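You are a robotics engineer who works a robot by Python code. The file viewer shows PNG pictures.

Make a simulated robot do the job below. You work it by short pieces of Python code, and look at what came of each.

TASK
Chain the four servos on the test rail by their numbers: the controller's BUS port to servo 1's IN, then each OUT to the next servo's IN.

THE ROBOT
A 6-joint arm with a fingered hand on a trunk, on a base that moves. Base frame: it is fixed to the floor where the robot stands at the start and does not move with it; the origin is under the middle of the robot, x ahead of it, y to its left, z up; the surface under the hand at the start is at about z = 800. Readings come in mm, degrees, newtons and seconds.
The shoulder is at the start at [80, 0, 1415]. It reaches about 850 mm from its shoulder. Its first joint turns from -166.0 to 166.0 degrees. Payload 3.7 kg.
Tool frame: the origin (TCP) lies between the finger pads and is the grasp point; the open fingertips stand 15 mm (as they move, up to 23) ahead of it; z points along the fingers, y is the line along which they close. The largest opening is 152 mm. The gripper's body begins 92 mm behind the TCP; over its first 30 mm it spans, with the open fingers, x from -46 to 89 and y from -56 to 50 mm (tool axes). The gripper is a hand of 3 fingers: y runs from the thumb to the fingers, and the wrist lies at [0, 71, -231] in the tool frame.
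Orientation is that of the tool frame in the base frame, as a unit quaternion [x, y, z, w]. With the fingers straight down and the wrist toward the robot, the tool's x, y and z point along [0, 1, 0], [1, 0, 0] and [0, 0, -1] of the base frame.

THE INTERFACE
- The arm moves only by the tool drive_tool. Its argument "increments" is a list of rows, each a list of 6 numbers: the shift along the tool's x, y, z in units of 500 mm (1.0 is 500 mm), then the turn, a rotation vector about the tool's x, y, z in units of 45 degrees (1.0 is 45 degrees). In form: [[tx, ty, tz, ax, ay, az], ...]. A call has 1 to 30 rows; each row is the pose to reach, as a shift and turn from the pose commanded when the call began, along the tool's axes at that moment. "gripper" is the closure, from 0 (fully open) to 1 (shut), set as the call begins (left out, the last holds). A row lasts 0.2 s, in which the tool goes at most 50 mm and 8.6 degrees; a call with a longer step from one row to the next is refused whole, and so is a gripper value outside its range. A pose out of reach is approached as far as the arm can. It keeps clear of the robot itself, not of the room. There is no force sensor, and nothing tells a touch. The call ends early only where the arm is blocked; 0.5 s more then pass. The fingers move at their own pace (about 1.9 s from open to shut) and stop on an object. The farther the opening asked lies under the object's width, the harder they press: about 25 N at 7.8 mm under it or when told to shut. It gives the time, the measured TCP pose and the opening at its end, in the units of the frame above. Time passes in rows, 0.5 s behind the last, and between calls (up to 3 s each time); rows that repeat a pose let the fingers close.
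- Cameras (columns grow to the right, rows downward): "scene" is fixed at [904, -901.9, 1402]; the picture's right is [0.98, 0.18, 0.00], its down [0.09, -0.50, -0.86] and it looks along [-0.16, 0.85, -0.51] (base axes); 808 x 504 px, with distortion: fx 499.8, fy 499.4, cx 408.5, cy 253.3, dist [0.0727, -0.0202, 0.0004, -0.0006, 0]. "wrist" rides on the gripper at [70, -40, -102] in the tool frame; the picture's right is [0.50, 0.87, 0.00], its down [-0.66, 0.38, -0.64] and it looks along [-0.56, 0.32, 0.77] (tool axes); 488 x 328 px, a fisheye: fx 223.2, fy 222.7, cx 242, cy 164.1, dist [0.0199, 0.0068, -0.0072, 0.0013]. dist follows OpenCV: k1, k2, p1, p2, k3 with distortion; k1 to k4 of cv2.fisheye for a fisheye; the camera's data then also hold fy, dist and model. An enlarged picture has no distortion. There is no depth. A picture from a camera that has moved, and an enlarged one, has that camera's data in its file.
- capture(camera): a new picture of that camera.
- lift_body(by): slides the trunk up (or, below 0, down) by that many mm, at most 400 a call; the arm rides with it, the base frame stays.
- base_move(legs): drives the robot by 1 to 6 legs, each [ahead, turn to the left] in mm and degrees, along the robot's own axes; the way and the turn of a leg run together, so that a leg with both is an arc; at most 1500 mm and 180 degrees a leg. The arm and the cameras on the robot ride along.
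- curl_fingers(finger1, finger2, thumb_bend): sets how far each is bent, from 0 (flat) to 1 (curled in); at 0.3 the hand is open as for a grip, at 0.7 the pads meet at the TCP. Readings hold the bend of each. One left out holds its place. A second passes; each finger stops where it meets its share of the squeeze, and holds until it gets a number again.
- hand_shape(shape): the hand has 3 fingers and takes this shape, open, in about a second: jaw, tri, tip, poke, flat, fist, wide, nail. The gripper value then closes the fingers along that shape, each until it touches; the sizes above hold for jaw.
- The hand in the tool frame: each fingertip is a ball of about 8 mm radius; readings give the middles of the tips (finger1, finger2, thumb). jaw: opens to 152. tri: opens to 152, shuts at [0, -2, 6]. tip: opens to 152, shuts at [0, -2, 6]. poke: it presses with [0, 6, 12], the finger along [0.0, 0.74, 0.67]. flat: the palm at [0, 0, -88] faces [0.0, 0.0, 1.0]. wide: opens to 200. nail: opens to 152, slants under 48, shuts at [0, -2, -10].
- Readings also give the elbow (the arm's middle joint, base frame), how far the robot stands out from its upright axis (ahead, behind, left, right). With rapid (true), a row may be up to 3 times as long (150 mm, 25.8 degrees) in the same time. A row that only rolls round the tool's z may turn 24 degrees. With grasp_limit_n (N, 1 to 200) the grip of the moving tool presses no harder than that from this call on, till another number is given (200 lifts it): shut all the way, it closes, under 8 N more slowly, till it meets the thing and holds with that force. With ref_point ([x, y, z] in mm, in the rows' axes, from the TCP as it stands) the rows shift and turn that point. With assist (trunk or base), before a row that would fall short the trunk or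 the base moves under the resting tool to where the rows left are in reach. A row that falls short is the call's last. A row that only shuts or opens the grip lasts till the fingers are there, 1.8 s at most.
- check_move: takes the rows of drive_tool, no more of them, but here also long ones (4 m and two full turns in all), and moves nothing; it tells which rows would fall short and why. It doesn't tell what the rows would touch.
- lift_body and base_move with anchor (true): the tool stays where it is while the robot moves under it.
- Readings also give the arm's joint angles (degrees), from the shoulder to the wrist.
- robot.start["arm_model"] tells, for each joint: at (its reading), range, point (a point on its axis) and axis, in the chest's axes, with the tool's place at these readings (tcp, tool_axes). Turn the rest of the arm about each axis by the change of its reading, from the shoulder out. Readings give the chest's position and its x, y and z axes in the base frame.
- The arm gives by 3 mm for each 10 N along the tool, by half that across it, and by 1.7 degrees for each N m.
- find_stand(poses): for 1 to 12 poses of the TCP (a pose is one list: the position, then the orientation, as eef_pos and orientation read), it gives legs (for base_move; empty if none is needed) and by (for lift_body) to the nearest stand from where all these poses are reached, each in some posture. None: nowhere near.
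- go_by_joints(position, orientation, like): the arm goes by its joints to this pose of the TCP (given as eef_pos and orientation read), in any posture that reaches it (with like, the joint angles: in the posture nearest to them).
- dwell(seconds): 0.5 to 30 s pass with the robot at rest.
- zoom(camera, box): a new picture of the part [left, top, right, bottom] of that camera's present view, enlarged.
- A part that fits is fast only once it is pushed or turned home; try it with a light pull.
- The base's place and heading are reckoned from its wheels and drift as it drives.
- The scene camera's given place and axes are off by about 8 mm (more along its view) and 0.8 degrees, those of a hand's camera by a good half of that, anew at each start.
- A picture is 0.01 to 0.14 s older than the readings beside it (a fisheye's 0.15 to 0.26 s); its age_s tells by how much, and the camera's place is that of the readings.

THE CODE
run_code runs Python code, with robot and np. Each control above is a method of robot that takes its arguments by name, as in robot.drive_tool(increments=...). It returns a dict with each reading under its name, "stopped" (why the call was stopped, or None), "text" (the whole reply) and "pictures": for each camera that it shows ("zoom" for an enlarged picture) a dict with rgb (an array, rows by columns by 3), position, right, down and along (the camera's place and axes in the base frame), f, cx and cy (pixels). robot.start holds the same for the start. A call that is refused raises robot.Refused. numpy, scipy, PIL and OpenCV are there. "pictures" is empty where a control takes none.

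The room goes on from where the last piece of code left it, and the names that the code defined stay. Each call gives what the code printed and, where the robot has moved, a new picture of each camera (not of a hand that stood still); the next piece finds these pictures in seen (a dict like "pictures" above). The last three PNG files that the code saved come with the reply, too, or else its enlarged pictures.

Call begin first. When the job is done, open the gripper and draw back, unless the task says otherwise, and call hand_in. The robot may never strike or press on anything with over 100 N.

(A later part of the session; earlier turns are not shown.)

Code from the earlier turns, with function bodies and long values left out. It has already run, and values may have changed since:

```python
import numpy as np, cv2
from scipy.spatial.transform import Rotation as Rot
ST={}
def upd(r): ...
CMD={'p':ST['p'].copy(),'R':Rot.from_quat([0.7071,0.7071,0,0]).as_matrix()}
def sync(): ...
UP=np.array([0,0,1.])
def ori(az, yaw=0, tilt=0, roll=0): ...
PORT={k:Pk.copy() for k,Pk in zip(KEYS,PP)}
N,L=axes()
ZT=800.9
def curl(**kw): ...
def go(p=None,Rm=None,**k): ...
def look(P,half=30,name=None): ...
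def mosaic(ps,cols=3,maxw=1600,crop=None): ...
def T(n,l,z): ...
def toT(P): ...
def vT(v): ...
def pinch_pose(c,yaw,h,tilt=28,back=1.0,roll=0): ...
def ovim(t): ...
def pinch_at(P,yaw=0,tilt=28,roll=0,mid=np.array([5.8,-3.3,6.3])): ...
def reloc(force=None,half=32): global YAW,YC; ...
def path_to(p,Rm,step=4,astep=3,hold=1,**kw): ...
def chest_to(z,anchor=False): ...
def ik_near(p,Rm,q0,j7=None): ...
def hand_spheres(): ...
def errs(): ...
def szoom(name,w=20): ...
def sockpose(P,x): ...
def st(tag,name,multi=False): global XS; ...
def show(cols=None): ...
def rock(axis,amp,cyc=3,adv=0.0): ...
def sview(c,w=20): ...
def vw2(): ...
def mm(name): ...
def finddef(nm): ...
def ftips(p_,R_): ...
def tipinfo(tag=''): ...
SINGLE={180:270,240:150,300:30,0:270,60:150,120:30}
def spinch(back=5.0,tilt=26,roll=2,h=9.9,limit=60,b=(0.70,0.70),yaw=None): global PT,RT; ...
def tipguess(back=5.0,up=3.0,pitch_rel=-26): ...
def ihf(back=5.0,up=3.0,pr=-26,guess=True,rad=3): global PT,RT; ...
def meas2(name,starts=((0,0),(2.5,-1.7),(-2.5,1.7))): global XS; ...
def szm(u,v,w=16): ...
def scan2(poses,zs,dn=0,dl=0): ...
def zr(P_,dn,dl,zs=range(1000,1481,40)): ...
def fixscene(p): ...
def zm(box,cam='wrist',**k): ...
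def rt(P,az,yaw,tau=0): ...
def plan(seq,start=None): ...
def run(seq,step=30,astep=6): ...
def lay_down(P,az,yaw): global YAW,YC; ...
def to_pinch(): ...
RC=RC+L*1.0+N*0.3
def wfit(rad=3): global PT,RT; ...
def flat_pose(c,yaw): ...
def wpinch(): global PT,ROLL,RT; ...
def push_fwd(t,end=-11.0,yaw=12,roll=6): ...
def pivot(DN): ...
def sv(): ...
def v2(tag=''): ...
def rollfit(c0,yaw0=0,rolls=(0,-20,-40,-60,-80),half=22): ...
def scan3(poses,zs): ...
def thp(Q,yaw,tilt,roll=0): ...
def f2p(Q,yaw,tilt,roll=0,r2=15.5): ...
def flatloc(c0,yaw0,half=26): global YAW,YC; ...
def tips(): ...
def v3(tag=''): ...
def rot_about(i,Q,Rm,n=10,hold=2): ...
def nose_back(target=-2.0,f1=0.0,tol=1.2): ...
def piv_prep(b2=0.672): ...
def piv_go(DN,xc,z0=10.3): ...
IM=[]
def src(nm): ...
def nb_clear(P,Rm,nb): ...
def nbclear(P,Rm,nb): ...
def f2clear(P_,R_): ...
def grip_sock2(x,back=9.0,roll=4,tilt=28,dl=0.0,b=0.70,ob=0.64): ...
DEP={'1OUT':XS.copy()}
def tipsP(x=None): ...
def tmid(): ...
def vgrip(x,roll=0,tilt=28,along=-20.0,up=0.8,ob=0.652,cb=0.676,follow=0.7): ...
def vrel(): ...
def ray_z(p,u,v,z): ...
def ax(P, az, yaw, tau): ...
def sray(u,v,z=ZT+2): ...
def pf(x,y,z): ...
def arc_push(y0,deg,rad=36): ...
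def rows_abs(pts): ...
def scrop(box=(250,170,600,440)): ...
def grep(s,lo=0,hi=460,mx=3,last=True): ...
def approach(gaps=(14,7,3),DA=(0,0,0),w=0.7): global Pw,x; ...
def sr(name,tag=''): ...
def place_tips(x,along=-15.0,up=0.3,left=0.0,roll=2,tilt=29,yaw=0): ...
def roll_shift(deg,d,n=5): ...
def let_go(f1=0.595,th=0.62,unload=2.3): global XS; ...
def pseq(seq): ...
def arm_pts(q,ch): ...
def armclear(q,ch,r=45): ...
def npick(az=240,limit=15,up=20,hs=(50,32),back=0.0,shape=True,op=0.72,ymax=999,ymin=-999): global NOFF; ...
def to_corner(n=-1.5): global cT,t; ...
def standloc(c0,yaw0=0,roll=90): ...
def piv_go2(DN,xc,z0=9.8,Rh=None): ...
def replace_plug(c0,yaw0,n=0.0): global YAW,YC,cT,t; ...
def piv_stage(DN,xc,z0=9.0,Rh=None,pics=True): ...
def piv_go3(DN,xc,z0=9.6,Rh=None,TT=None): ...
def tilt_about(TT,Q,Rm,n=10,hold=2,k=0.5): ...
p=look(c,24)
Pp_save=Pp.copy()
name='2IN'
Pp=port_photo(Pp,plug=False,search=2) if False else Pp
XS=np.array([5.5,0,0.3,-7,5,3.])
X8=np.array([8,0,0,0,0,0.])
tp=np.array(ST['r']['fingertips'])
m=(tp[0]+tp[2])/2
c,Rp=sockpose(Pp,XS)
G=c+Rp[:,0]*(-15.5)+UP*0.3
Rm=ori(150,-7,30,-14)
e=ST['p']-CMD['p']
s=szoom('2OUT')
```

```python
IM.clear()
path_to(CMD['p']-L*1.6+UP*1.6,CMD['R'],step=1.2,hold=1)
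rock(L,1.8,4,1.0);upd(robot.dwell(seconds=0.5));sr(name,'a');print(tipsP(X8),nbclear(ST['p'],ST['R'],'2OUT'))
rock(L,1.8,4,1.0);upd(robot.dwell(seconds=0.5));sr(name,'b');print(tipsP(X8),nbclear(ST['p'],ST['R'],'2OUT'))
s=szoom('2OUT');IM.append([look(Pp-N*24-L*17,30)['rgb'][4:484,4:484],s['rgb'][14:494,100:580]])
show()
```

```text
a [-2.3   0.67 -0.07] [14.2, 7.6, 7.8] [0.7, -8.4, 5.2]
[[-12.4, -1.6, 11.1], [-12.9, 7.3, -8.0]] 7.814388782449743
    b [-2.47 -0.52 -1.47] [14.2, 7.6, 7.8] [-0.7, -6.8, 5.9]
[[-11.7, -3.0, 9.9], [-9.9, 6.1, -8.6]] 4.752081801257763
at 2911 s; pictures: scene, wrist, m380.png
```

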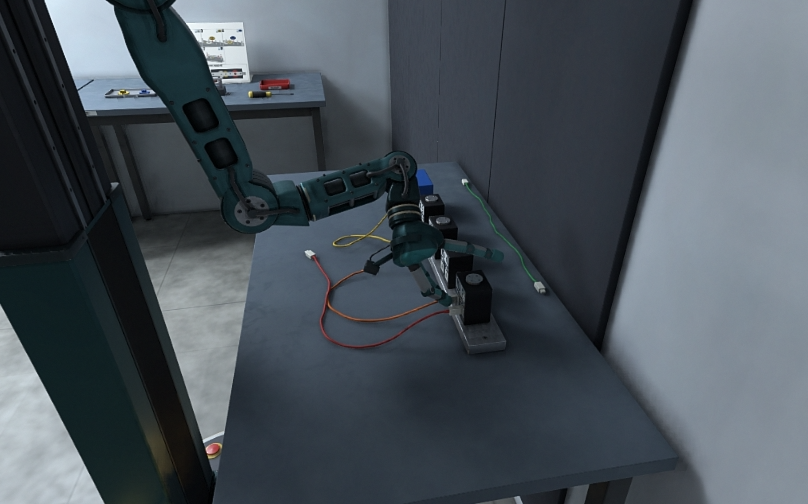

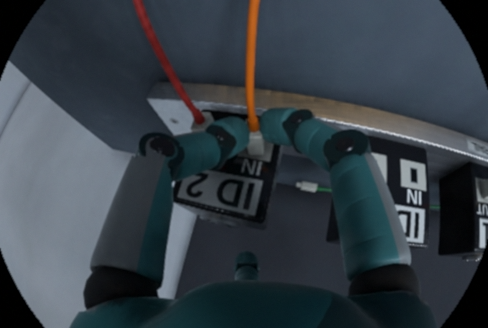

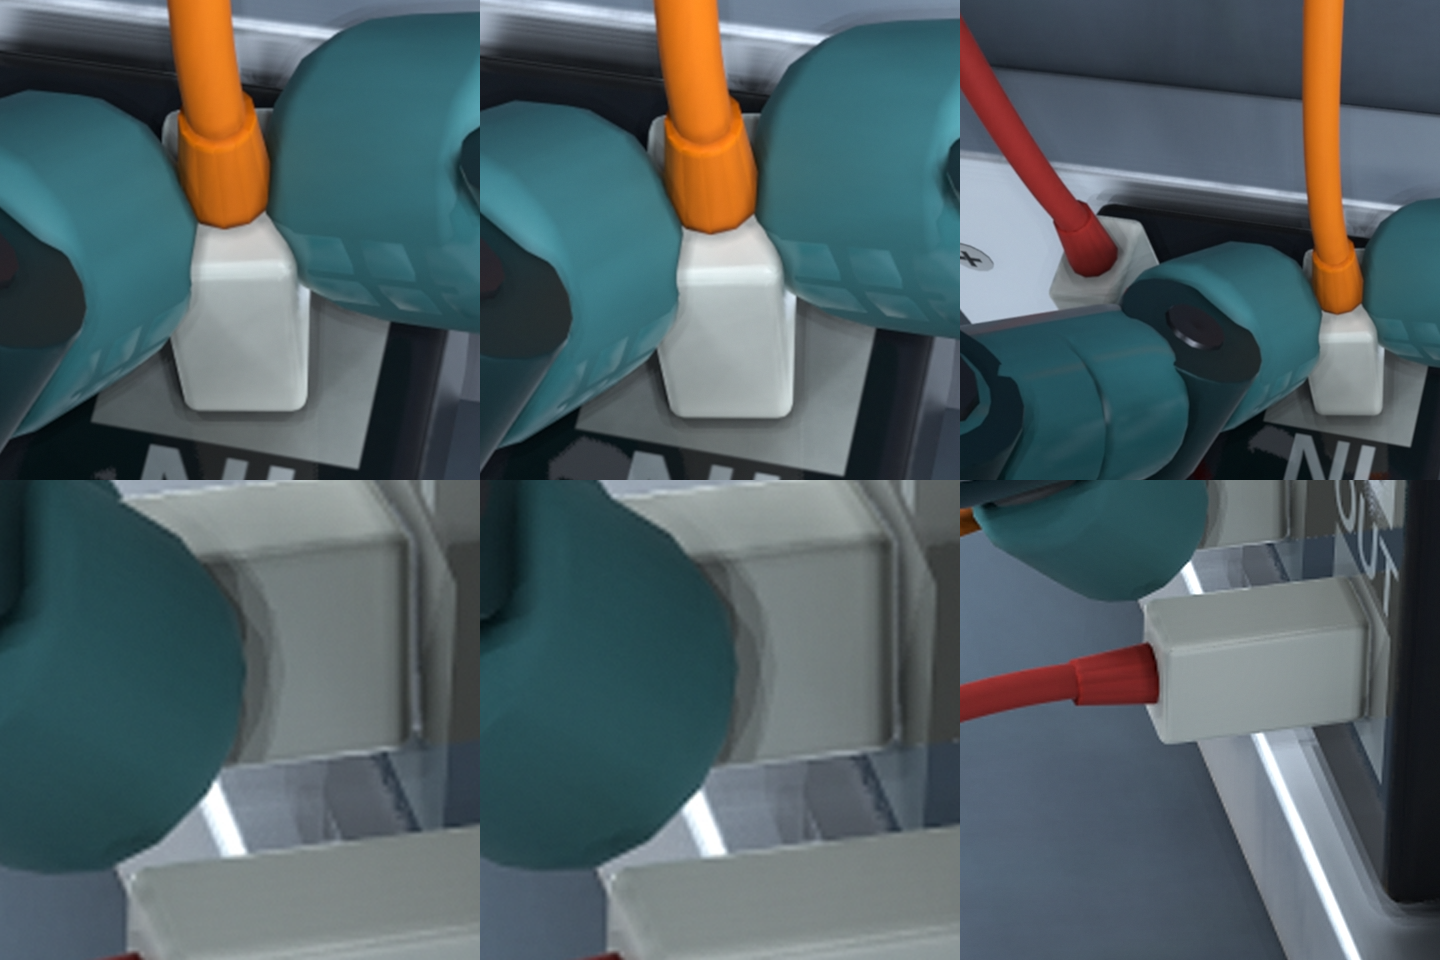

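```python
IM.clear()
path_to(CMD['p']-N*1.8,CMD['R'],step=1.5,hold=1)
curl(finger1=0.58,thumb_bend=0.665);upd(robot.dwell(seconds=0.5));print(tipsP(X8),nbclear(ST['p'],ST['R'],'2OUT'))
path_to(CMD['p']+UP*6-N*4+L*1.0,CMD['R'],step=2.5,hold=0)
path_to(CMD['p']+UP*16-N*3,CMD['R'],step=4,hold=1)
curl(finger1=0.61,thumb_bend=0.62)
path_to(*pinch_at(Pp-N*32+UP*34,0,28,4),step=5,astep=4,hold=2);upd(robot.dwell(seconds=0.6))
XS=np.array([8,0,0,0,0,-2.]);st('free',name,True);sr(name);DEP[name]=XS.copy()
name='2OUT';Pp=Pp_save.copy()
path_to(*pinch_at(Pp-N*32+UP*34,0,28,4),step=5,astep=4,hold=2);upd(robot.dwell(seconds=0.6))
XS=np.array([8,0,0,0,0,-2.]);st('free',name,True);sr(name);DEP[name]=XS.copy()
show()
```

```text
tips [[27.8, 15.6, 5.9], [-100.5, 57.9, -13.2], [0.2, -15.8, 6.1]] [0.57, 0.0, 0.66]
[[-18.1, -6.1, 24.9], [-15.8, 7.7, -14.5]] 4.013713174684996
tips [[22.7, 13.1, 5.7], [-100.5, 57.9, -13.2], [-0.4, -24.5, 5.3]] [0.61, 0.0, 0.62]
2IN depth 8.0  l 0.0 z 0.4  yaw 0.2 pitch -0.1 roll -4.1 score 204 [150, 101] port [ 1.2 -1.5  0.2]
    free [-0.28  1.12 -0.84] [22.7, 13.1, 5.7] [-0.4, -24.5, 5.3]
     [-0.28  1.12 -0.84] [22.7, 13.1, 5.7] [-0.4, -24.5, 5.3]
2OUT depth 7.2  l 0.0 z 0.2  yaw 0.4 pitch -1.4 roll -0.4 score 190 [149, 72] port [ 1.5 -1.3 -0.8]
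    free [ 0.64  0.47 -0.74] [22.7, 13.1, 5.7] [-0.4, -24.5, 5.3]
     [ 0.64  0.47 -0.74] [22.7, 13.1, 5.7] [-0.4, -24.5, 5.3]
at 2921 s; pictures: scene, wrist, m381.png
```

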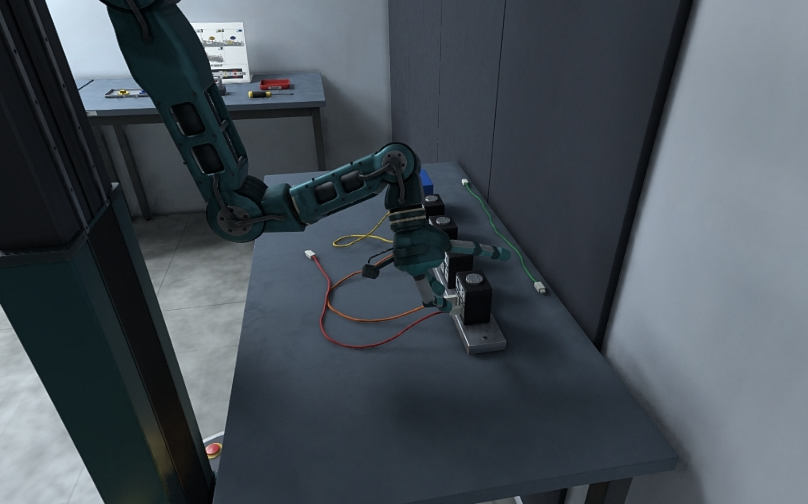

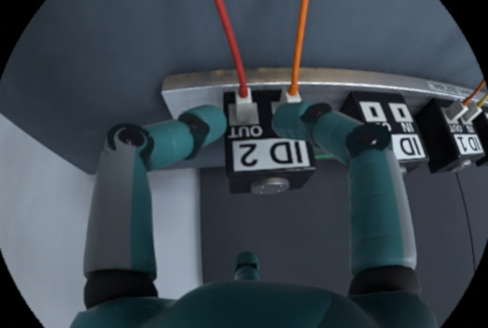

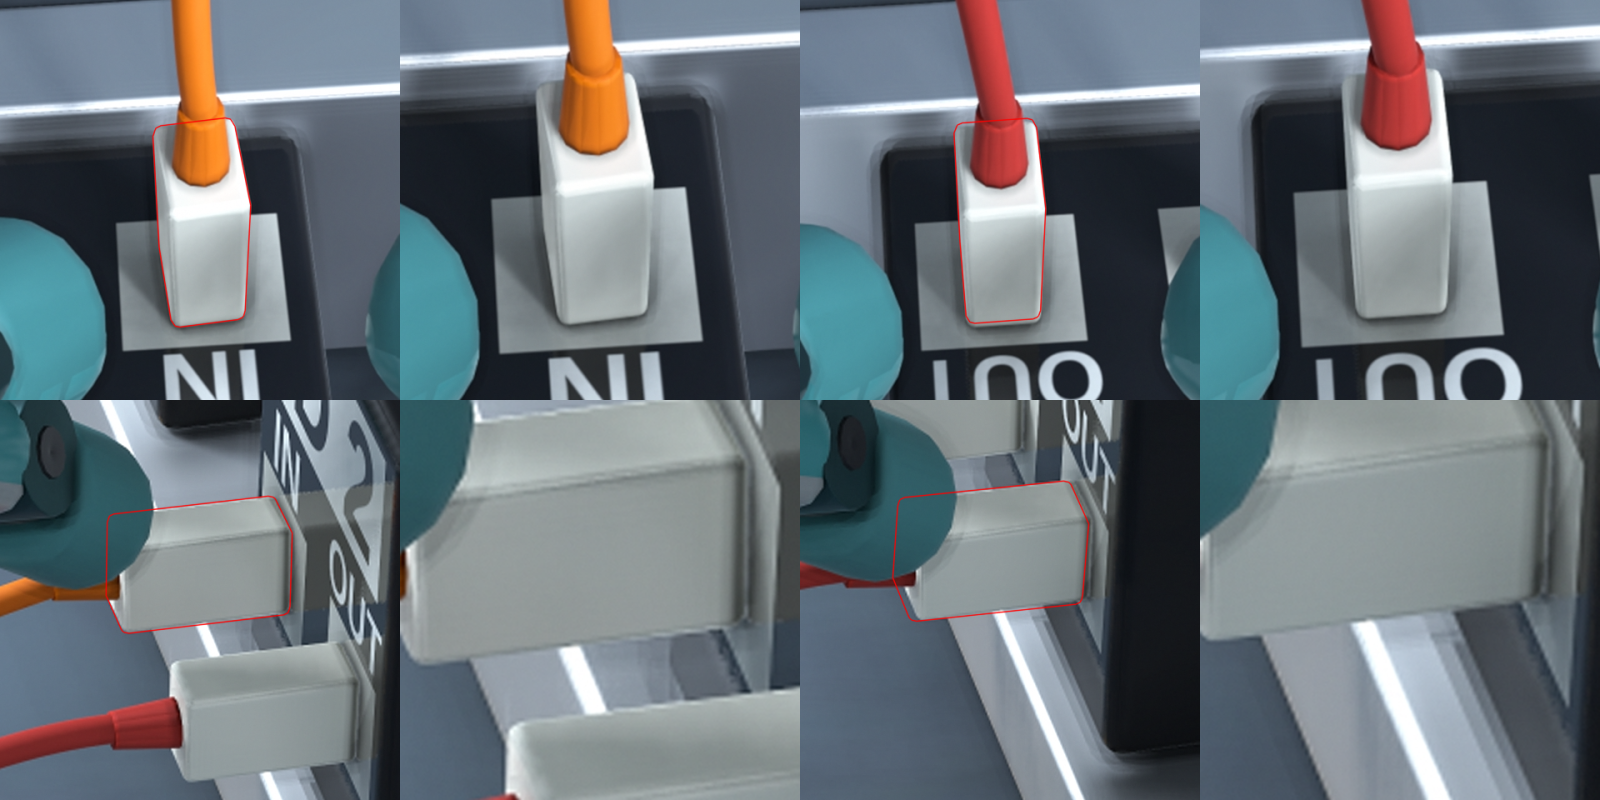

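```python
for nm in ['npick','lay_down','to_pinch','to_corner','rt','plan','run','jmove','simerr','reloc','armclear','lift','scrop','szm','_go']:
    try:
        print('#####',nm); print(src(nm))
    except Exception as e: print(nm,e)
print(ST['r']['joints'] if 'joints' in ST['r'] else ST['r'].keys(), ST['chest'], toT(ST['chest']))
```

```text
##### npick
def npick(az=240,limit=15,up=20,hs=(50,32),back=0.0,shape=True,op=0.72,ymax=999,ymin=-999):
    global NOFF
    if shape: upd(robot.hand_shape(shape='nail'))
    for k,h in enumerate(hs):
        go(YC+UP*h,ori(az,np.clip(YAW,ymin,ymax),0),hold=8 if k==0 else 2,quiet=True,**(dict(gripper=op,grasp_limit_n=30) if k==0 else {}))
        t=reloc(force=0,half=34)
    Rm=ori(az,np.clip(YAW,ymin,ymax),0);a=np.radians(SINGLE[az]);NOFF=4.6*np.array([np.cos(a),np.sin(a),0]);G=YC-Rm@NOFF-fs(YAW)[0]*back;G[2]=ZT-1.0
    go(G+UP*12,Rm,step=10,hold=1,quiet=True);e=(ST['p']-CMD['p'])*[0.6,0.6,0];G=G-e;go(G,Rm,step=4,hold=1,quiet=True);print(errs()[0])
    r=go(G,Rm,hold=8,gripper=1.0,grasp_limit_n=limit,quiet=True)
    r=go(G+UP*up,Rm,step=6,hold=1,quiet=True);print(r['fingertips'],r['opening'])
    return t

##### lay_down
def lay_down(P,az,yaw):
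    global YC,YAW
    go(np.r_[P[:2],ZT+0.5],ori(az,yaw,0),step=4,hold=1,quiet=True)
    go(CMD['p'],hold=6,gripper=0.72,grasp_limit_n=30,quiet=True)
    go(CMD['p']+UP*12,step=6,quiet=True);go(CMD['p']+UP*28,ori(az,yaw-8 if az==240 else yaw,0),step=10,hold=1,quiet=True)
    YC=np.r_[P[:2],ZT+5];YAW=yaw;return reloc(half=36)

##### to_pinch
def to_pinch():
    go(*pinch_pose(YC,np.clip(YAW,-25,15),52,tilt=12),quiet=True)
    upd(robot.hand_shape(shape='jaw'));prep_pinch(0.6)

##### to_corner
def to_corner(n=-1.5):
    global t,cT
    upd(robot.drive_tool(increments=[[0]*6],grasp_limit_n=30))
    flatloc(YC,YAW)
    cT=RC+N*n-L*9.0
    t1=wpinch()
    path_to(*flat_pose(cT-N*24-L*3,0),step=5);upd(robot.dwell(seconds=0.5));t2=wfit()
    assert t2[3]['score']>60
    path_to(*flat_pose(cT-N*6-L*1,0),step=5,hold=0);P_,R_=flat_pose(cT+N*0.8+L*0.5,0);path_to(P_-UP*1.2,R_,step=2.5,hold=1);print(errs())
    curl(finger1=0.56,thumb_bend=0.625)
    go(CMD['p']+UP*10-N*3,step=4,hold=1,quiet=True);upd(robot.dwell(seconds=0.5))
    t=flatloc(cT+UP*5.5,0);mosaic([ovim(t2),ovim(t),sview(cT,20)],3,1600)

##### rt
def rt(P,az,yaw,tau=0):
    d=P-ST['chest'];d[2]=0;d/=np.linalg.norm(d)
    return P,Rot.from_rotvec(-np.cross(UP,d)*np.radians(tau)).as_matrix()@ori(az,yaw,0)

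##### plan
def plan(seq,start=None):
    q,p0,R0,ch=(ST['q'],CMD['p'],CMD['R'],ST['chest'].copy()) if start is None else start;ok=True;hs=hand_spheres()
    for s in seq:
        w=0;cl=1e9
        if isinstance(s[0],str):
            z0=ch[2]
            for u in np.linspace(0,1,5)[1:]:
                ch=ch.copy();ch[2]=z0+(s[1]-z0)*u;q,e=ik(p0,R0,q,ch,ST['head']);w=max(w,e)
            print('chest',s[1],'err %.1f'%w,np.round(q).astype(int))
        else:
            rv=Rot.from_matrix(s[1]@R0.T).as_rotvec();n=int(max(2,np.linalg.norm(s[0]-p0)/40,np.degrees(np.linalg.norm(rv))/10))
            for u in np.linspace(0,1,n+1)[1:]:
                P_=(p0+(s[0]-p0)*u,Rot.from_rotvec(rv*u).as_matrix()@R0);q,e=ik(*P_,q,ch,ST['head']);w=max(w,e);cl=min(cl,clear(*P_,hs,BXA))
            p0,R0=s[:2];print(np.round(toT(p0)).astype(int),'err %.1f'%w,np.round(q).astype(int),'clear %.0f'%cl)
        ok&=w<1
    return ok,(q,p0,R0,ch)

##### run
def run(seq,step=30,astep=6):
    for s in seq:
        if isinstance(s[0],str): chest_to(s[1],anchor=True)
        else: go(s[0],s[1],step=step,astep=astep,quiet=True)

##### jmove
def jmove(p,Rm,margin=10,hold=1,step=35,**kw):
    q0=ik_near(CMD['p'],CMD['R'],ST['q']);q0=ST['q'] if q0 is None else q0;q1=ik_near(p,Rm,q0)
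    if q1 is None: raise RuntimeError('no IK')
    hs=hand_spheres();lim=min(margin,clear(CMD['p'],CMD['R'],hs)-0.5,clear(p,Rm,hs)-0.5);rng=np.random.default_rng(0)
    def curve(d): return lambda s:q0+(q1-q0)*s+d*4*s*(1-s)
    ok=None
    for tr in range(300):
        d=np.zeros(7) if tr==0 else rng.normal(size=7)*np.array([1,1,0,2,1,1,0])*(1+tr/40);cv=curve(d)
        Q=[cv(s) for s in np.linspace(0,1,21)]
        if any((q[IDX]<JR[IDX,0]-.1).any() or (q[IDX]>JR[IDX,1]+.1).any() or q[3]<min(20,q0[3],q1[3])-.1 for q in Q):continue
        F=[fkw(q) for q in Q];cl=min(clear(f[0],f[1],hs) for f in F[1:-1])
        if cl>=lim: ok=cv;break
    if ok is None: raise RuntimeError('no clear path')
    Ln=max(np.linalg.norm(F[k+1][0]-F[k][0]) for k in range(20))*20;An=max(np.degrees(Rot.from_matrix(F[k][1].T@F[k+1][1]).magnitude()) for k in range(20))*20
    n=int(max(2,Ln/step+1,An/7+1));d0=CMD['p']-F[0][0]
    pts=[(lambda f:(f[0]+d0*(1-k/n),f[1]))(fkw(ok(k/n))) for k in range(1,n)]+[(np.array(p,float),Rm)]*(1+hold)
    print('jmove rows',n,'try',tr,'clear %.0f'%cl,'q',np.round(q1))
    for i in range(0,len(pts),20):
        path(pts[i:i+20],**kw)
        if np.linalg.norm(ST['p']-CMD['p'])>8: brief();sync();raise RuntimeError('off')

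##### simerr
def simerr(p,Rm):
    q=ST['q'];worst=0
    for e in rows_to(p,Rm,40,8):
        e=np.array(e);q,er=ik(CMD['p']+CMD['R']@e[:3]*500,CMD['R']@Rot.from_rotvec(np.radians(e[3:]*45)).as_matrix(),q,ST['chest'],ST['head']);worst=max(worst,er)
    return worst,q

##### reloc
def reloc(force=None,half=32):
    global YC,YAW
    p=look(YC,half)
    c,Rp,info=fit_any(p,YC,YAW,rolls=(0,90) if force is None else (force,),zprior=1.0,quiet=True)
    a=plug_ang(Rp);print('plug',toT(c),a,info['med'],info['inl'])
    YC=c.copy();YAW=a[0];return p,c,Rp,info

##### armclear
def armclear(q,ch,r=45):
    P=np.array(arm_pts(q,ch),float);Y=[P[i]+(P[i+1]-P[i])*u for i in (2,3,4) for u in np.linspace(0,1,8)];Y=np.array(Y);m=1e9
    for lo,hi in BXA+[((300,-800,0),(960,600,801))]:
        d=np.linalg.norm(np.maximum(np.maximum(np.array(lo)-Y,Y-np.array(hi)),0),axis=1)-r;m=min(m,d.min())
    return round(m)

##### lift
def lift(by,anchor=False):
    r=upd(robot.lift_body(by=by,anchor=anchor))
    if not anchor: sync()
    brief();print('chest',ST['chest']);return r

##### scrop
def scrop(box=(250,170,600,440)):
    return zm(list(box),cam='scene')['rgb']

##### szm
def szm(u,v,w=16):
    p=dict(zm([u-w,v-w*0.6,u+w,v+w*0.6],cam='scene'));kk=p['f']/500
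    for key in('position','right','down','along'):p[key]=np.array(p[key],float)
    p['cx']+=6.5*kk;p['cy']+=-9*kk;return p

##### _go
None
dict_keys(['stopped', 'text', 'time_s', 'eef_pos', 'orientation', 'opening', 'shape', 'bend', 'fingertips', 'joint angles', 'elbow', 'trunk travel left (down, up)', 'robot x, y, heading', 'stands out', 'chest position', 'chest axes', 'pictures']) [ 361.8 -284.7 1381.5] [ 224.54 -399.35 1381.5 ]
at 2921 s; pictures: none, as the robot has not moved
```

```python
print(SINGLE, np.round(ST['q']))
go(T(650,-480,930),ori(150,0,20),step=15,quiet=True)
chest_to(1472,anchor=True);sync()
print(np.round(ST['q']),ST['chest'])
p=szm(310,256,24);mosaic([p])
print(src('ik'),src('ik_near'))
```

```text
{180: 270, 240: 150, 300: 30, 0: 270, 60: 150, 120: 30} [   8.    5.    0.  108.  -30. -102.  -68.]
Traceback (most recent call last):
  File "code533", line 2, in <module>
    go(T(650,-480,930),ori(150,0,20),step=15,quiet=True)
    ~~^^^^^^^^^^^^^^^^^^^^^^^^^^^^^^^^^^^^^^^^^^^^^^^^^^
  File "code27", line 12, in go
    if w>1: raise RuntimeError('not reachable in sim %.1f %s'%(w,q))
            ^^^^^^^^^^^^^^^^^^^^^^^^^^^^^^^^^^^^^^^^^^^^^^^^^^^^^^^^
RuntimeError: not reachable in sim 6.4 [   4.5     3.49    0.    119.06  -38.16 -115.    -77.48]
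at 2921 s; pictures: none, as the robot has not moved
```

```python
go(CMD['p']+UP*15-N*15,step=8,quiet=True)
chest_to(1472,anchor=True);sync()
go(T(650,-480,925),ori(150,0,24),step=15,quiet=True)
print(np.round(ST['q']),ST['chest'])
p=szm(310,256,24);mosaic([p])
print(src('ik'),src('ik_near'))
```

```text
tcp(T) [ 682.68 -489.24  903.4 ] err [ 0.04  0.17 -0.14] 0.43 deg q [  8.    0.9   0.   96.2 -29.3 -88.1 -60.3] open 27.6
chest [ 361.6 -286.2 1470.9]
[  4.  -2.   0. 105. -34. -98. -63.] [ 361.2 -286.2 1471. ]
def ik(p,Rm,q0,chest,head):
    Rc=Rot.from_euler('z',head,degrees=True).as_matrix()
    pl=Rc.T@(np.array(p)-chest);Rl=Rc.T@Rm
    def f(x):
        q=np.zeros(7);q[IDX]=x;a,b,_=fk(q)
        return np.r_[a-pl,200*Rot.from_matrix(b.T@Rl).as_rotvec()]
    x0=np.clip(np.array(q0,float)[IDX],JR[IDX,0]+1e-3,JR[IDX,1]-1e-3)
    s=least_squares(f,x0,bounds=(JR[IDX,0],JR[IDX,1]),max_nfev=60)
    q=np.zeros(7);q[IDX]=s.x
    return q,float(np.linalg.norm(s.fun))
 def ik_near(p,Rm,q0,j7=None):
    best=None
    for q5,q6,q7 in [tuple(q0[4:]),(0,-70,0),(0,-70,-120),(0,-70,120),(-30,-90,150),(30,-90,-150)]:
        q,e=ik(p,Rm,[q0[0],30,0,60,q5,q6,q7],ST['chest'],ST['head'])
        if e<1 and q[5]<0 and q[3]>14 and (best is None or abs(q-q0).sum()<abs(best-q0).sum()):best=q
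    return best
at 2925 s; pictures: scene, wrist, m382.png
```

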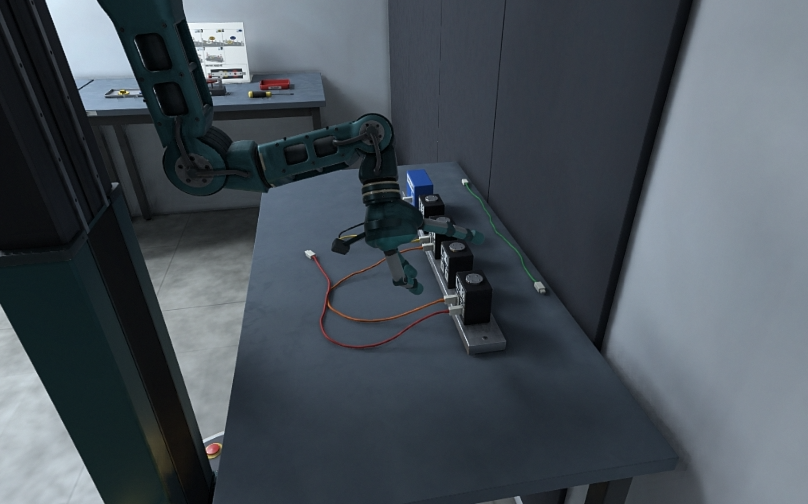

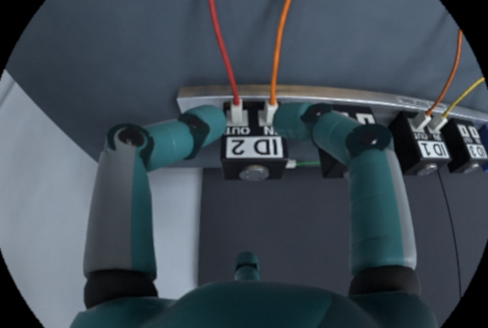

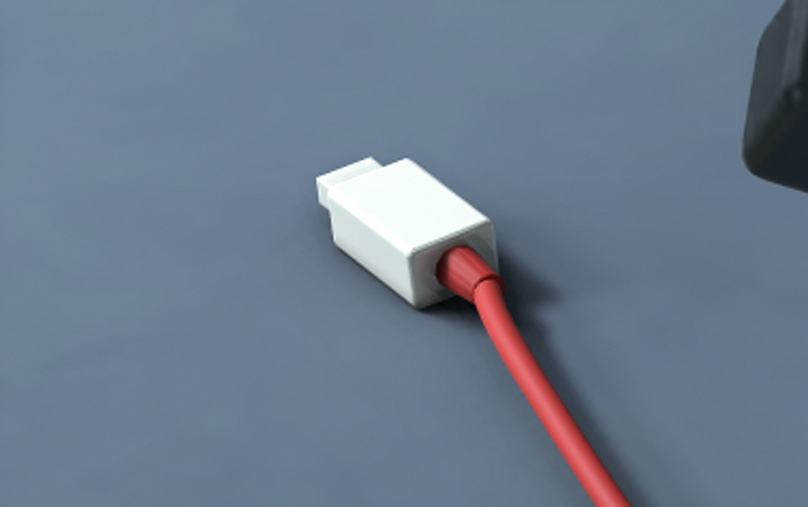

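```python
def rayz(p,u,v,z):
    d=np.array(p['along'])+np.array(p['right'])*(u-p['cx'])/p['f']+np.array(p['down'])*(v-p['cy'])/p['f'];o=np.array(p['position']);return o+d*(z-o[2])/d[2]
a_=rayz(p,368,182,ZT+10);b_=rayz(p,452,236,ZT+10);print(toT(a_),toT(b_));d=vT(a_-b_);print(np.degrees(np.arctan2(d[1],d[0])))
YC=(a_+b_)/2;YC[2]=ZT+5;YAW=float(np.degrees(np.arctan2(d[1],d[0])))
for az in (240,300,180):
    q=ik_near(YC+UP*30,ori(az,YAW,0),ST['q']);q2=ik_near(T(650,-595,815),ori(az,-8,0),ST['q']);print(az,None if q is None else np.round(q),None if q2 is None else np.round(q2))
```

```text
[ 453.8  -165.69  810.9 ] [ 465.24 -182.7   810.9 ]
123.9472948812769
240 [-44. -11.   0.  95.  34. -60. 119.] [  28.    8.    0.   70.  -11.  -38. -163.]
300 [-41.   0.   0.  83.  37. -99.  69.] [ 39.  14.   0.  61.  40. -59. 103.]
180 [ -62.  -14.    0.   97.  -24.  -50. -142.] [ 20.  18.   0.  55. -42. -70. -87.]
at 2925 s; pictures: none, as the robot has not moved
```

```python
to_pick=[rt(T(620,-400,945),300,-150+150+150-150,0) for _ in ()]
# current: ori(150,0,24) == ori(300,150) tilted
seqA=[rt(T(610,-380,945),300,150,26),rt(T(570,-250,925),300,135,22),rt(T(500,-180,885),300,125,10),(YC+UP*60,ori(300,YAW,0))]
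print(Rot.from_matrix(ori(150,0,0).T@ori(300,150,0)).magnitude(),Rot.from_matrix(ori(150,0,0).T@ori(300,-150,0)).magnitude())
ok,s1=plan(seqA)
```

```text
1.0471975511965976 5.522769348965802e-18
[ 610 -380  945] err 21.2 [  -3   -8    0  114    2 -115    4] clear 74
[ 570 -250  925] err 19.6 [ -20   -5    0  109   25 -115   40] clear 96
[ 500 -180  885] err 0.0 [ -35   -3    0   98   36 -104   64] clear 152
[ 460 -174  866] err 0.0 [ -41   -1    0   91   38 -105   73] clear 188
at 2925 s; pictures: none, as the robot has not moved
```

```python
seqA=[rt(T(610,-380,925),300,170,32),rt(T(570,-250,905),300,140,27),rt(T(500,-180,880),300,125,12),(YC+UP*55,ori(300,YAW,0))]
ok,s1=plan(seqA);print(ok)
ok,s2=plan([(YC+UP*15,ori(300,YAW,0))],s1)
seqB=[rt(T(490,-150,845),300,98,4),rt(T(550,-160,880),300,60,14),rt(T(600,-250,915),300,15,24),rt(T(600,-390,930),300,-25,30),rt(T(595,-520,915),300,-42,24),rt(T(590,-620,870),300,-32,10),rt(T(615,-620,832),300,-16,0),rt(T(650,-597,815),300,-6,0)]
ok,s3=plan(seqB,s2);print(ok)
```

```text
[ 610 -380  925] err 0.0 [  -8   -9    0  113  -11 -111  -11] clear 73
[ 570 -250  905] err 0.0 [ -21   -8    0  107   22 -107   32] clear 78
[ 500 -180  880] err 0.0 [ -35   -4    0   98   36 -102   62] clear 153
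[ 460 -174  861] err 0.0 [ -41    0    0   90   38 -104   72] clear 188
True
[ 460 -174  821] err 0.0 [-41   1   0  79  37 -96  66] clear 195
[ 490 -150  845] err 0.0 [-40  -1   0  87  41 -82  86] clear 167
[ 550 -160  880] err 0.0 [-34  -9   0  99  40 -58 108] clear 121
[ 600 -250  915] err 0.0 [-22 -20   0 109  29 -31 137] clear 98
[ 600 -390  930] err 0.0 [  0 -29   0 113  13 -15 164] clear 95
[ 595 -520  915] err 0.0 [ 30 -23   0 110  31 -28 142] clear 96
[ 590 -620  870] err 0.0 [ 48  -4   0  93  37 -54 120] clear 102
[ 615 -620  832] err 0.0 [ 45   9   0  72  38 -63 109] clear 71
[ 650 -597  815] err 0.0 [ 39  14   0  60  41 -61 101] clear 26
True
at 2925 s; pictures: none, as the robot has not moved
```

```python
seqB=[rt(T(490,-150,845),300,98,2),rt(T(550,-160,880),300,60,4),rt(T(600,-250,915),300,15,5),rt(T(615,-390,930),300,-25,5),rt(T(600,-520,915),300,-42,5),rt(T(590,-620,870),300,-32,2),rt(T(615,-620,832),300,-16,0),rt(T(650,-597,815),300,-6,0)]
ok,s3=plan(seqB,s2);print(ok)
go(T(630,-470,925),ori(150,0,27),quiet=True)
run(seqA)
upd(robot.hand_shape(shape='nail'))
go(YC+UP*48,ori(300,YAW,0),hold=8,quiet=True,gripper=0.77,grasp_limit_n=30)
t=reloc(force=0,half=34);mosaic([ovim(t)])
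```

```text
[ 490 -150  845] err 0.0 [-40   0   0  86  40 -84  88] clear 166
[ 550 -160  880] err 0.0 [-34  -3   0  95  35 -68 117] clear 115
[ 600 -250  915] err 0.0 [-22  -9   0 109  17 -58 153] clear 90
[ 615 -390  930] err 5.1 [  1 -13   0 115   6 -58 172] clear 71
[ 600 -520  915] err 0.0 [ 26 -11   0 111  11 -56 164] clear 73
[ 590 -620  870] err 0.0 [ 46   0   0  90  31 -61 128] clear 91
[ 615 -620  832] err 0.0 [ 45   9   0  72  38 -63 109] clear 71
[ 650 -597  815] err 0.0 [ 39  14   0  60  41 -61 101] clear 26
False
plug [ 456.44 -172.21  805.22] [117.86   8.38   3.93] 0.136 0.6
at 2935 s; pictures: scene, wrist, m383.png
```

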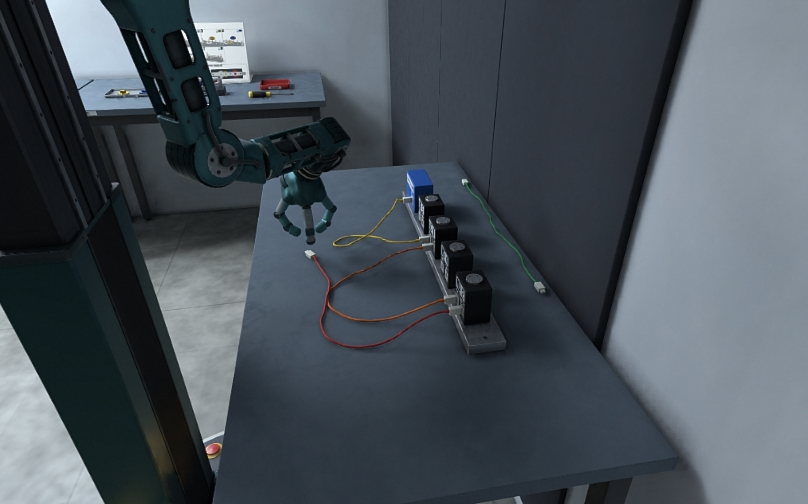

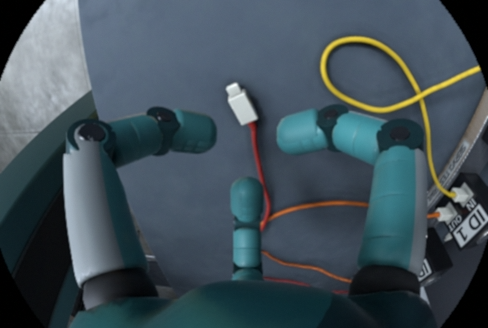

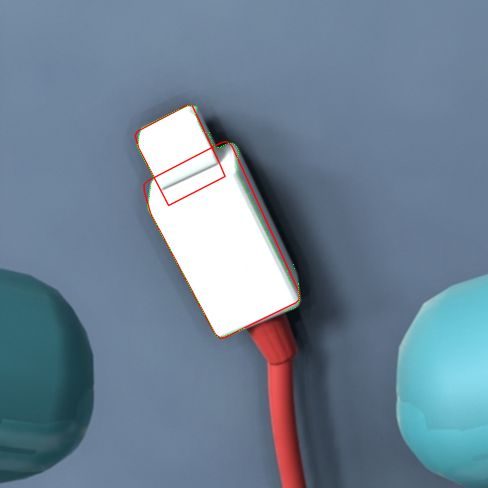

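```python
t=npick(300,limit=10,hs=(40,32),shape=False,op=0.77)
seqB=[rt(T(490,-150,845),300,98,2),rt(T(550,-160,880),300,62,4),rt(T(600,-250,915),300,22,7),rt(T(620,-390,928),300,-12,8),rt(T(605,-520,915),300,-36,7),rt(T(590,-620,870),300,-32,2),rt(T(615,-620,832),300,-16,0),rt(T(650,-597,815),300,-6,0)]
ok,s3=plan(seqB);print(ok)
print(robot.check_move(increments=rows_abs(seqB))['text'])
mosaic([ovim(t),look(ST['p'],30)])
```

```text
plug [ 456.6  -172.79  804.23] [118.95   0.54   1.48] 0.064 0.75
plug [ 456.66 -172.76  803.67] [118.62   7.43   2.14] 0.147 0.59
[-1.89  0.48  1.8 ]
[[14.5, 9.2, -10.8], [-15.5, 8.6, -10.5], [0.4, -16.8, -10.3]] 18.4
[ 490 -150  845] err 0.0 [-40   0   0  86  40 -84  88] clear 160
[ 550 -160  880] err 0.0 [-34  -2   0  95  36 -69 115] clear 111
[ 600 -250  915] err 0.0 [-20  -9   0 109  23 -59 142] clear 93
[ 620 -390  928] err 0.0 [  4 -13   0 115  17 -56 154] clear 68
[ 605 -520  915] err 0.0 [ 27 -12   0 110  17 -55 154] clear 69
[ 590 -620  870] err 0.0 [ 46   0   0  90  31 -61 128] clear 87
[ 615 -620  832] err 0.0 [ 45   9   0  72  38 -63 109] clear 69
[ 650 -597  815] err 0.0 [ 39  14   0  60  41 -61 101] clear 26
True
every row is in reach
fingertips at the last pose, as now bent (base frame): [[834.0, -329.0, 825.0], [814.0, -307.0, 825.0], [842.0, -300.0, 825.0]]
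at 2944 s; pictures: scene, wrist, m384.png
```

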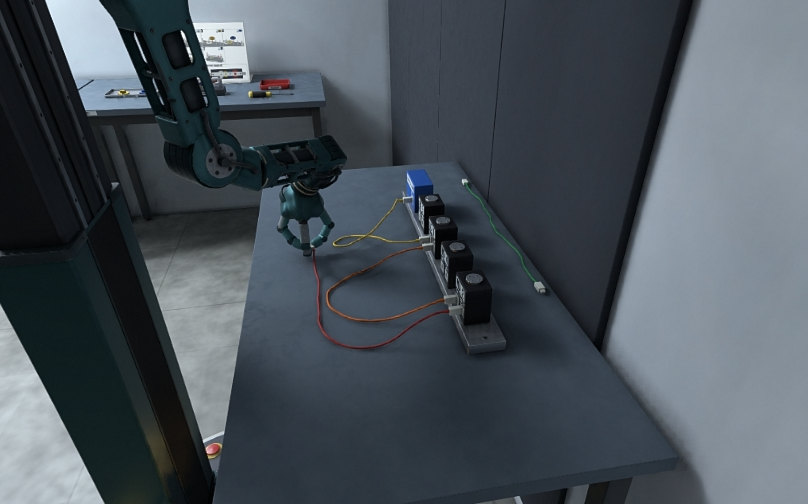

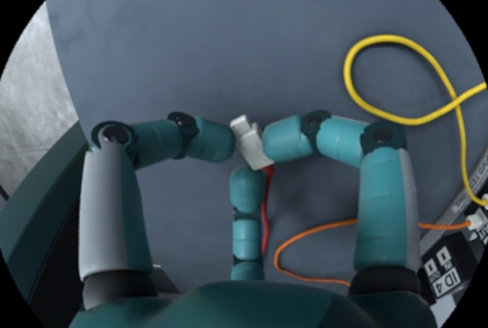

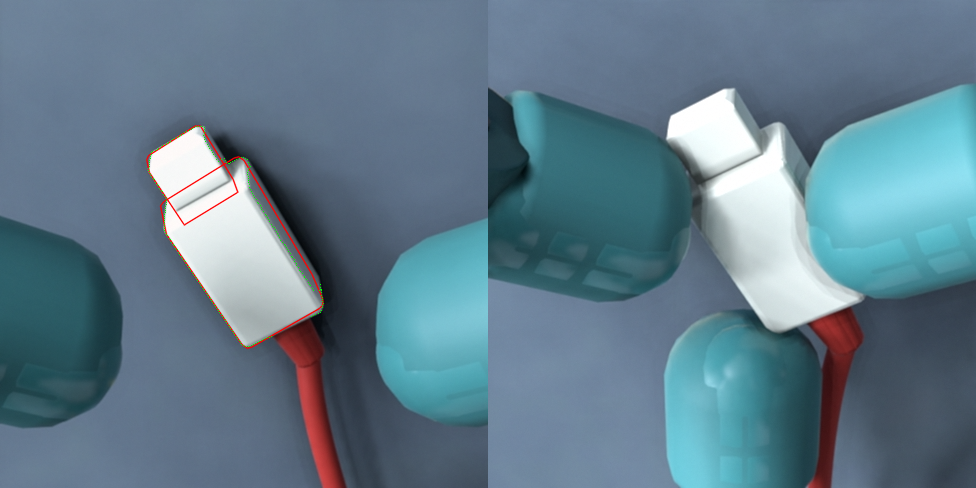

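```python
C=[]
run(seqB[:3],step=25);C.append(scrop())
run(seqB[3:5],step=25);C.append(scrop())
mosaic(C+[look(ST['p'],30)],3,1600);print(ST['r']['opening'])
```

```text
18.2
at 2953 s; pictures: scene, wrist, m385.png
```

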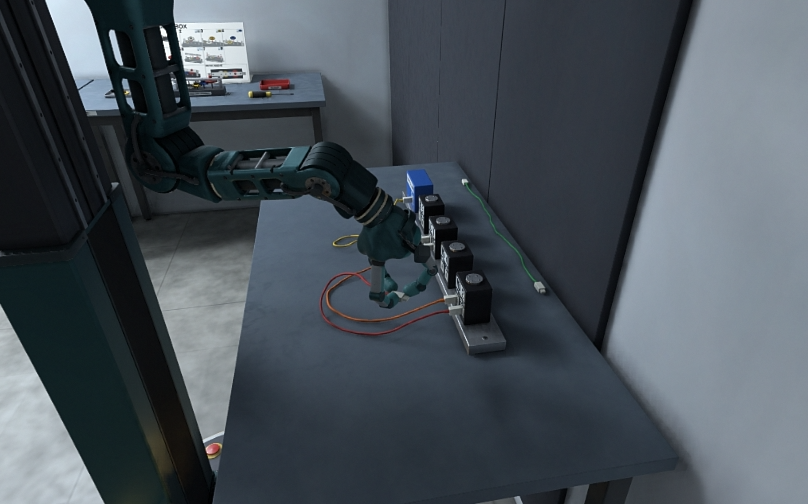

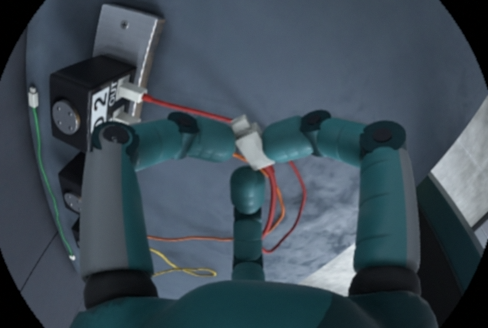

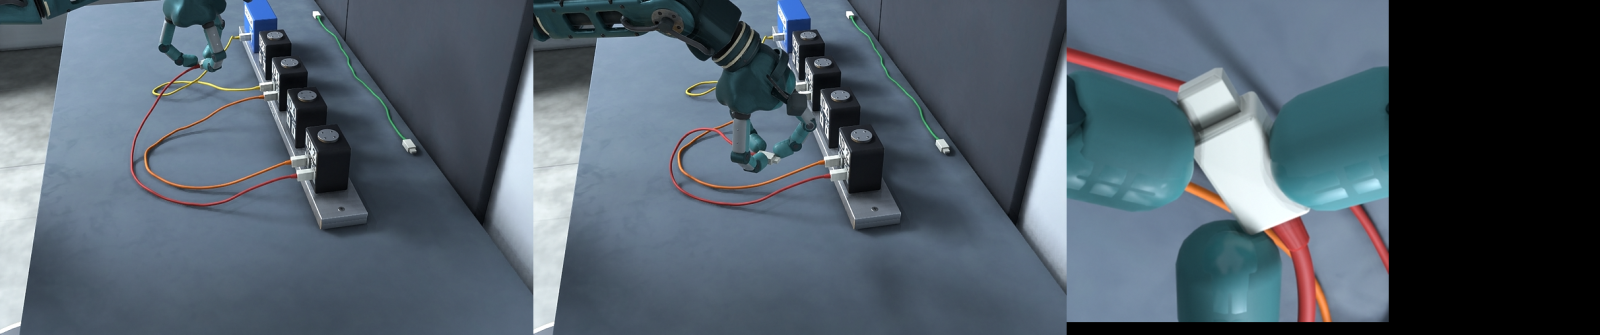

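```python
C=[]
seqC=[rt(T(570,-620,875),300,-45,3),rt(T(545,-655,840),300,-35,0),rt(T(570,-645,822),300,-18,0),rt(T(610,-620,817),300,-10,0),rt(T(650,-597,815),300,-6,0)]
ok,_=plan(seqC);print(ok)
run(seqC[:2],step=20);C.append(scrop())
run(seqC[2:],step=15);C.append(scrop())
mosaic(C+[look(ST['p'],30)],3,1600);print(ST['r']['opening'])
```

```text
[ 570 -620  875] err 0.0 [ 46  -5   0  96  24 -56 141] clear 100
[ 545 -655  840] err 0.0 [ 56   2   0  83  34 -61 119] clear 144
[ 570 -645  822] err 0.0 [ 53   7   0  72  40 -66 103] clear 109
[ 610 -620  817] err 0.0 [ 46  10   0  67  40 -64 100] clear 61
[ 650 -597  815] err 0.0 [ 39  14   0  60  41 -61 101] clear 26
True
17.6
at 2960 s; pictures: scene, wrist, m386.png
```

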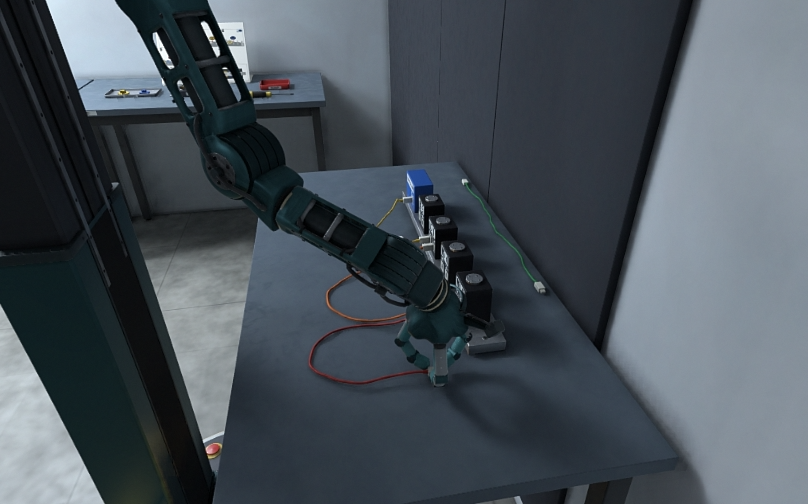

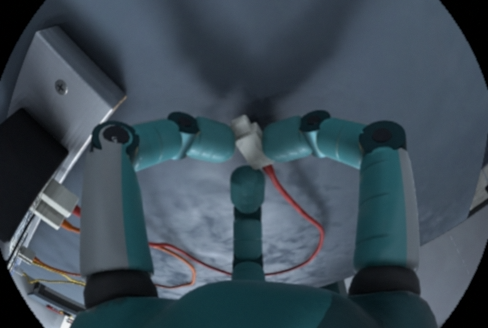

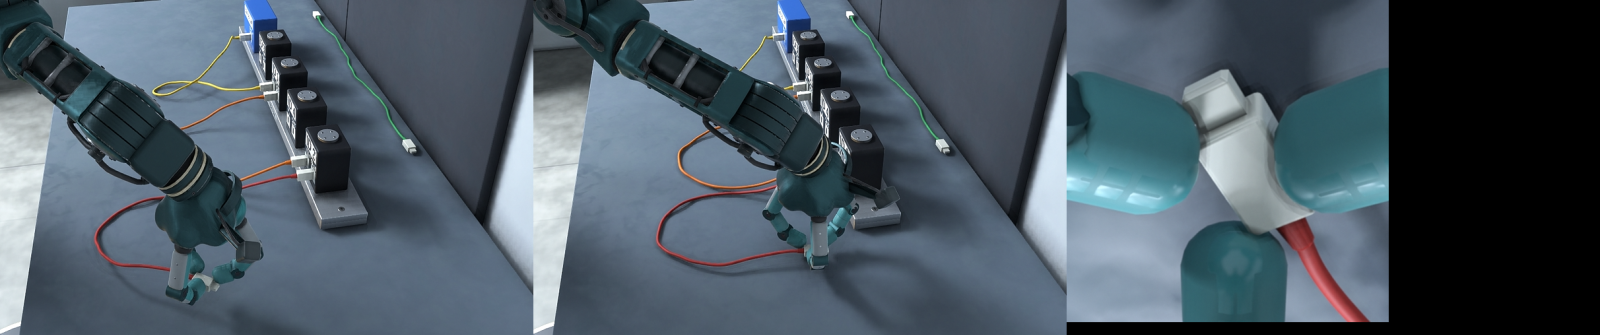

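```python
t=lay_down(T(650,-597,815),300,-6)
mosaic([ovim(t),sview(YC,20)],2,1400)
for nm in ['wpinch','wfit','flat_pose','replace_plug']: print(src(nm))
```

```text
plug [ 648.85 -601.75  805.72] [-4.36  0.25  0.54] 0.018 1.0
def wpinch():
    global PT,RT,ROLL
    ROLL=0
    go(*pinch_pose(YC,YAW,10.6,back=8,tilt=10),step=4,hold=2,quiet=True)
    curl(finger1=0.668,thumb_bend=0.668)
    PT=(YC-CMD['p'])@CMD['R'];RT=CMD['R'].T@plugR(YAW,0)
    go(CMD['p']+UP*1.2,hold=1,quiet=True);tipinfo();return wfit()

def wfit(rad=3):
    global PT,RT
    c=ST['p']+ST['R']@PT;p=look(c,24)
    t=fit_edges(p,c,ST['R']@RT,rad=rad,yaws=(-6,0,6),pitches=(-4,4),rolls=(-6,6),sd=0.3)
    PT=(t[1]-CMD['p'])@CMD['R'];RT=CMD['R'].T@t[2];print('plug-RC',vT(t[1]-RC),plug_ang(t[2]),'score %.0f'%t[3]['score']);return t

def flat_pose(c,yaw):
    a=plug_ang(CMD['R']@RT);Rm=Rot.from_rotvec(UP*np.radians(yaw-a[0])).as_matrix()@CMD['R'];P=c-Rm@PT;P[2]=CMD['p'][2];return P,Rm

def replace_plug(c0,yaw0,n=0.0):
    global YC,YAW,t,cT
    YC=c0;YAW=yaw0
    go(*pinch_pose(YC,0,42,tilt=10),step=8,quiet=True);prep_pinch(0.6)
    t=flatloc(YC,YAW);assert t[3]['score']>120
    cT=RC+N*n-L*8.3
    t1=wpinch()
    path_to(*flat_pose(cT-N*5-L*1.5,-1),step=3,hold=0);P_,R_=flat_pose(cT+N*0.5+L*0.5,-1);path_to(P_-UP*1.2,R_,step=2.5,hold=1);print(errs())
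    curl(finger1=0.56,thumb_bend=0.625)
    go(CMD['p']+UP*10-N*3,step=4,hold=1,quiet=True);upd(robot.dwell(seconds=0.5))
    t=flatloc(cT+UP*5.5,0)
at 2966 s; pictures: scene, wrist, m387.png
```

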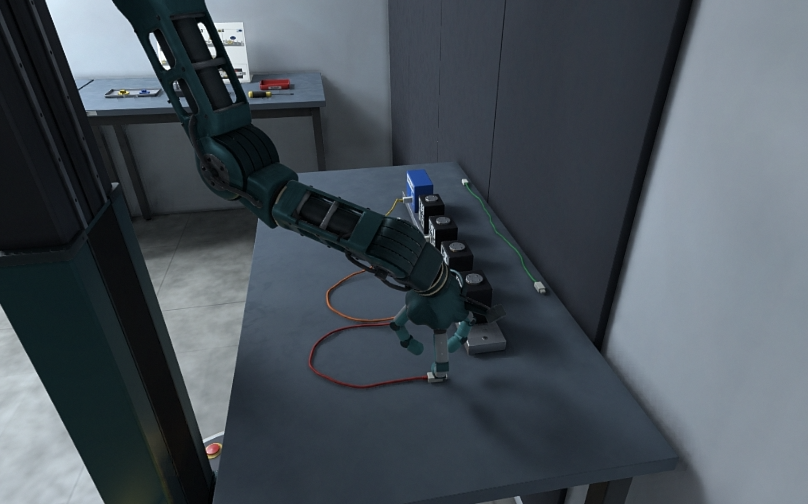

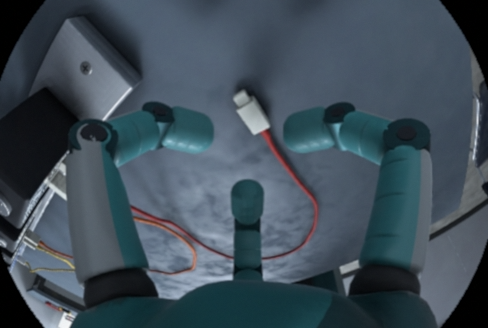

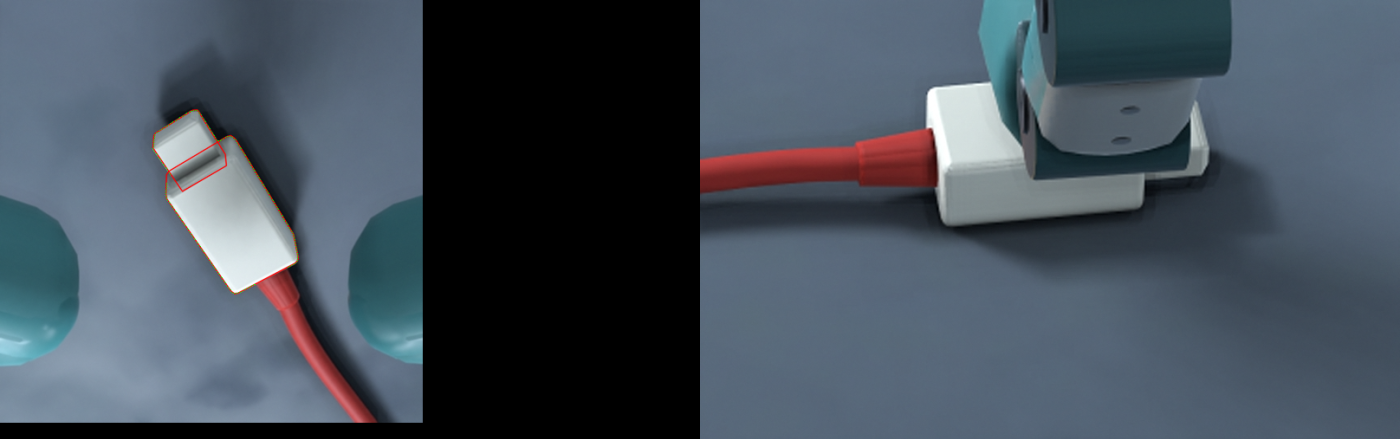

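```python
def pclear(P,Rm,nb,fing=(0,1,2),ext=38):
    X,r=hand_spheres();Y=[];rr=[]
    for f_ in fing:
        i=4*f_
        for a,b,r0,r1 in((0,1,9,11),(1,2,11,12),(2,3,12,12)):
            for u in np.linspace(0,1,8): Y.append(X[i+a]+(X[i+b]-X[i+a])*u);rr.append(r0+(r1-r0)*u)
    Y=toT(P+np.array(Y)@Rm.T);c=toT(PORT[nb]);m=1e9
    for lo,hi in((c+[-24,-5,-7],c+[0,5,7]),(c+[-ext,-3,-4],c+[0,3,3])):
        m=min(m,(np.linalg.norm(np.maximum(np.maximum(lo-Y,Y-hi),0),axis=1)-rr).min())
    return round(m,1)
go(CMD['p']+UP*25,step=10,quiet=True)
chest_to(1385,anchor=True);sync()
to_pinch()
t=flatloc(YC,YAW)
for pose in [pinch_pose(RC-N*1.5-L*9,0,10.6,back=8,tilt=10),pinch_pose(RC-N*1.5-L*9,0,22,back=11,tilt=10)]: print(pclear(*pose,'2OUT'))
```

```text
tcp(T) [ 650.14 -595.29  866.3 ] err [ 0.14  1.71 -0.1 ] 0.36 deg q [ 38.9  10.9   0.   94.7  35.1 -85.6 120.5] open 40.9
chest [ 362.9 -285.7 1391.6]
Traceback (most recent call last):
  File "code543", line 13, in <module>
    to_pinch()
    ~~~~~~~~^^
  File "code360", line 8, in to_pinch
    go(*pinch_pose(YC,np.clip(YAW,-25,15),52,tilt=12),quiet=True)
    ~~^^^^^^^^^^^^^^^^^^^^^^^^^^^^^^^^^^^^^^^^^^^^^^^^^^^^^^^^^^^
  File "code27", line 12, in go
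    if w>1: raise RuntimeError('not reachable in sim %.1f %s'%(w,q))
            ^^^^^^^^^^^^^^^^^^^^^^^^^^^^^^^^^^^^^^^^^^^^^^^^^^^^^^^^
RuntimeError: not reachable in sim 176.2 [ 33.36  -5.58   0.    95.82 151.39  55.    98.78]
at 2969 s; pictures: scene, wrist
```

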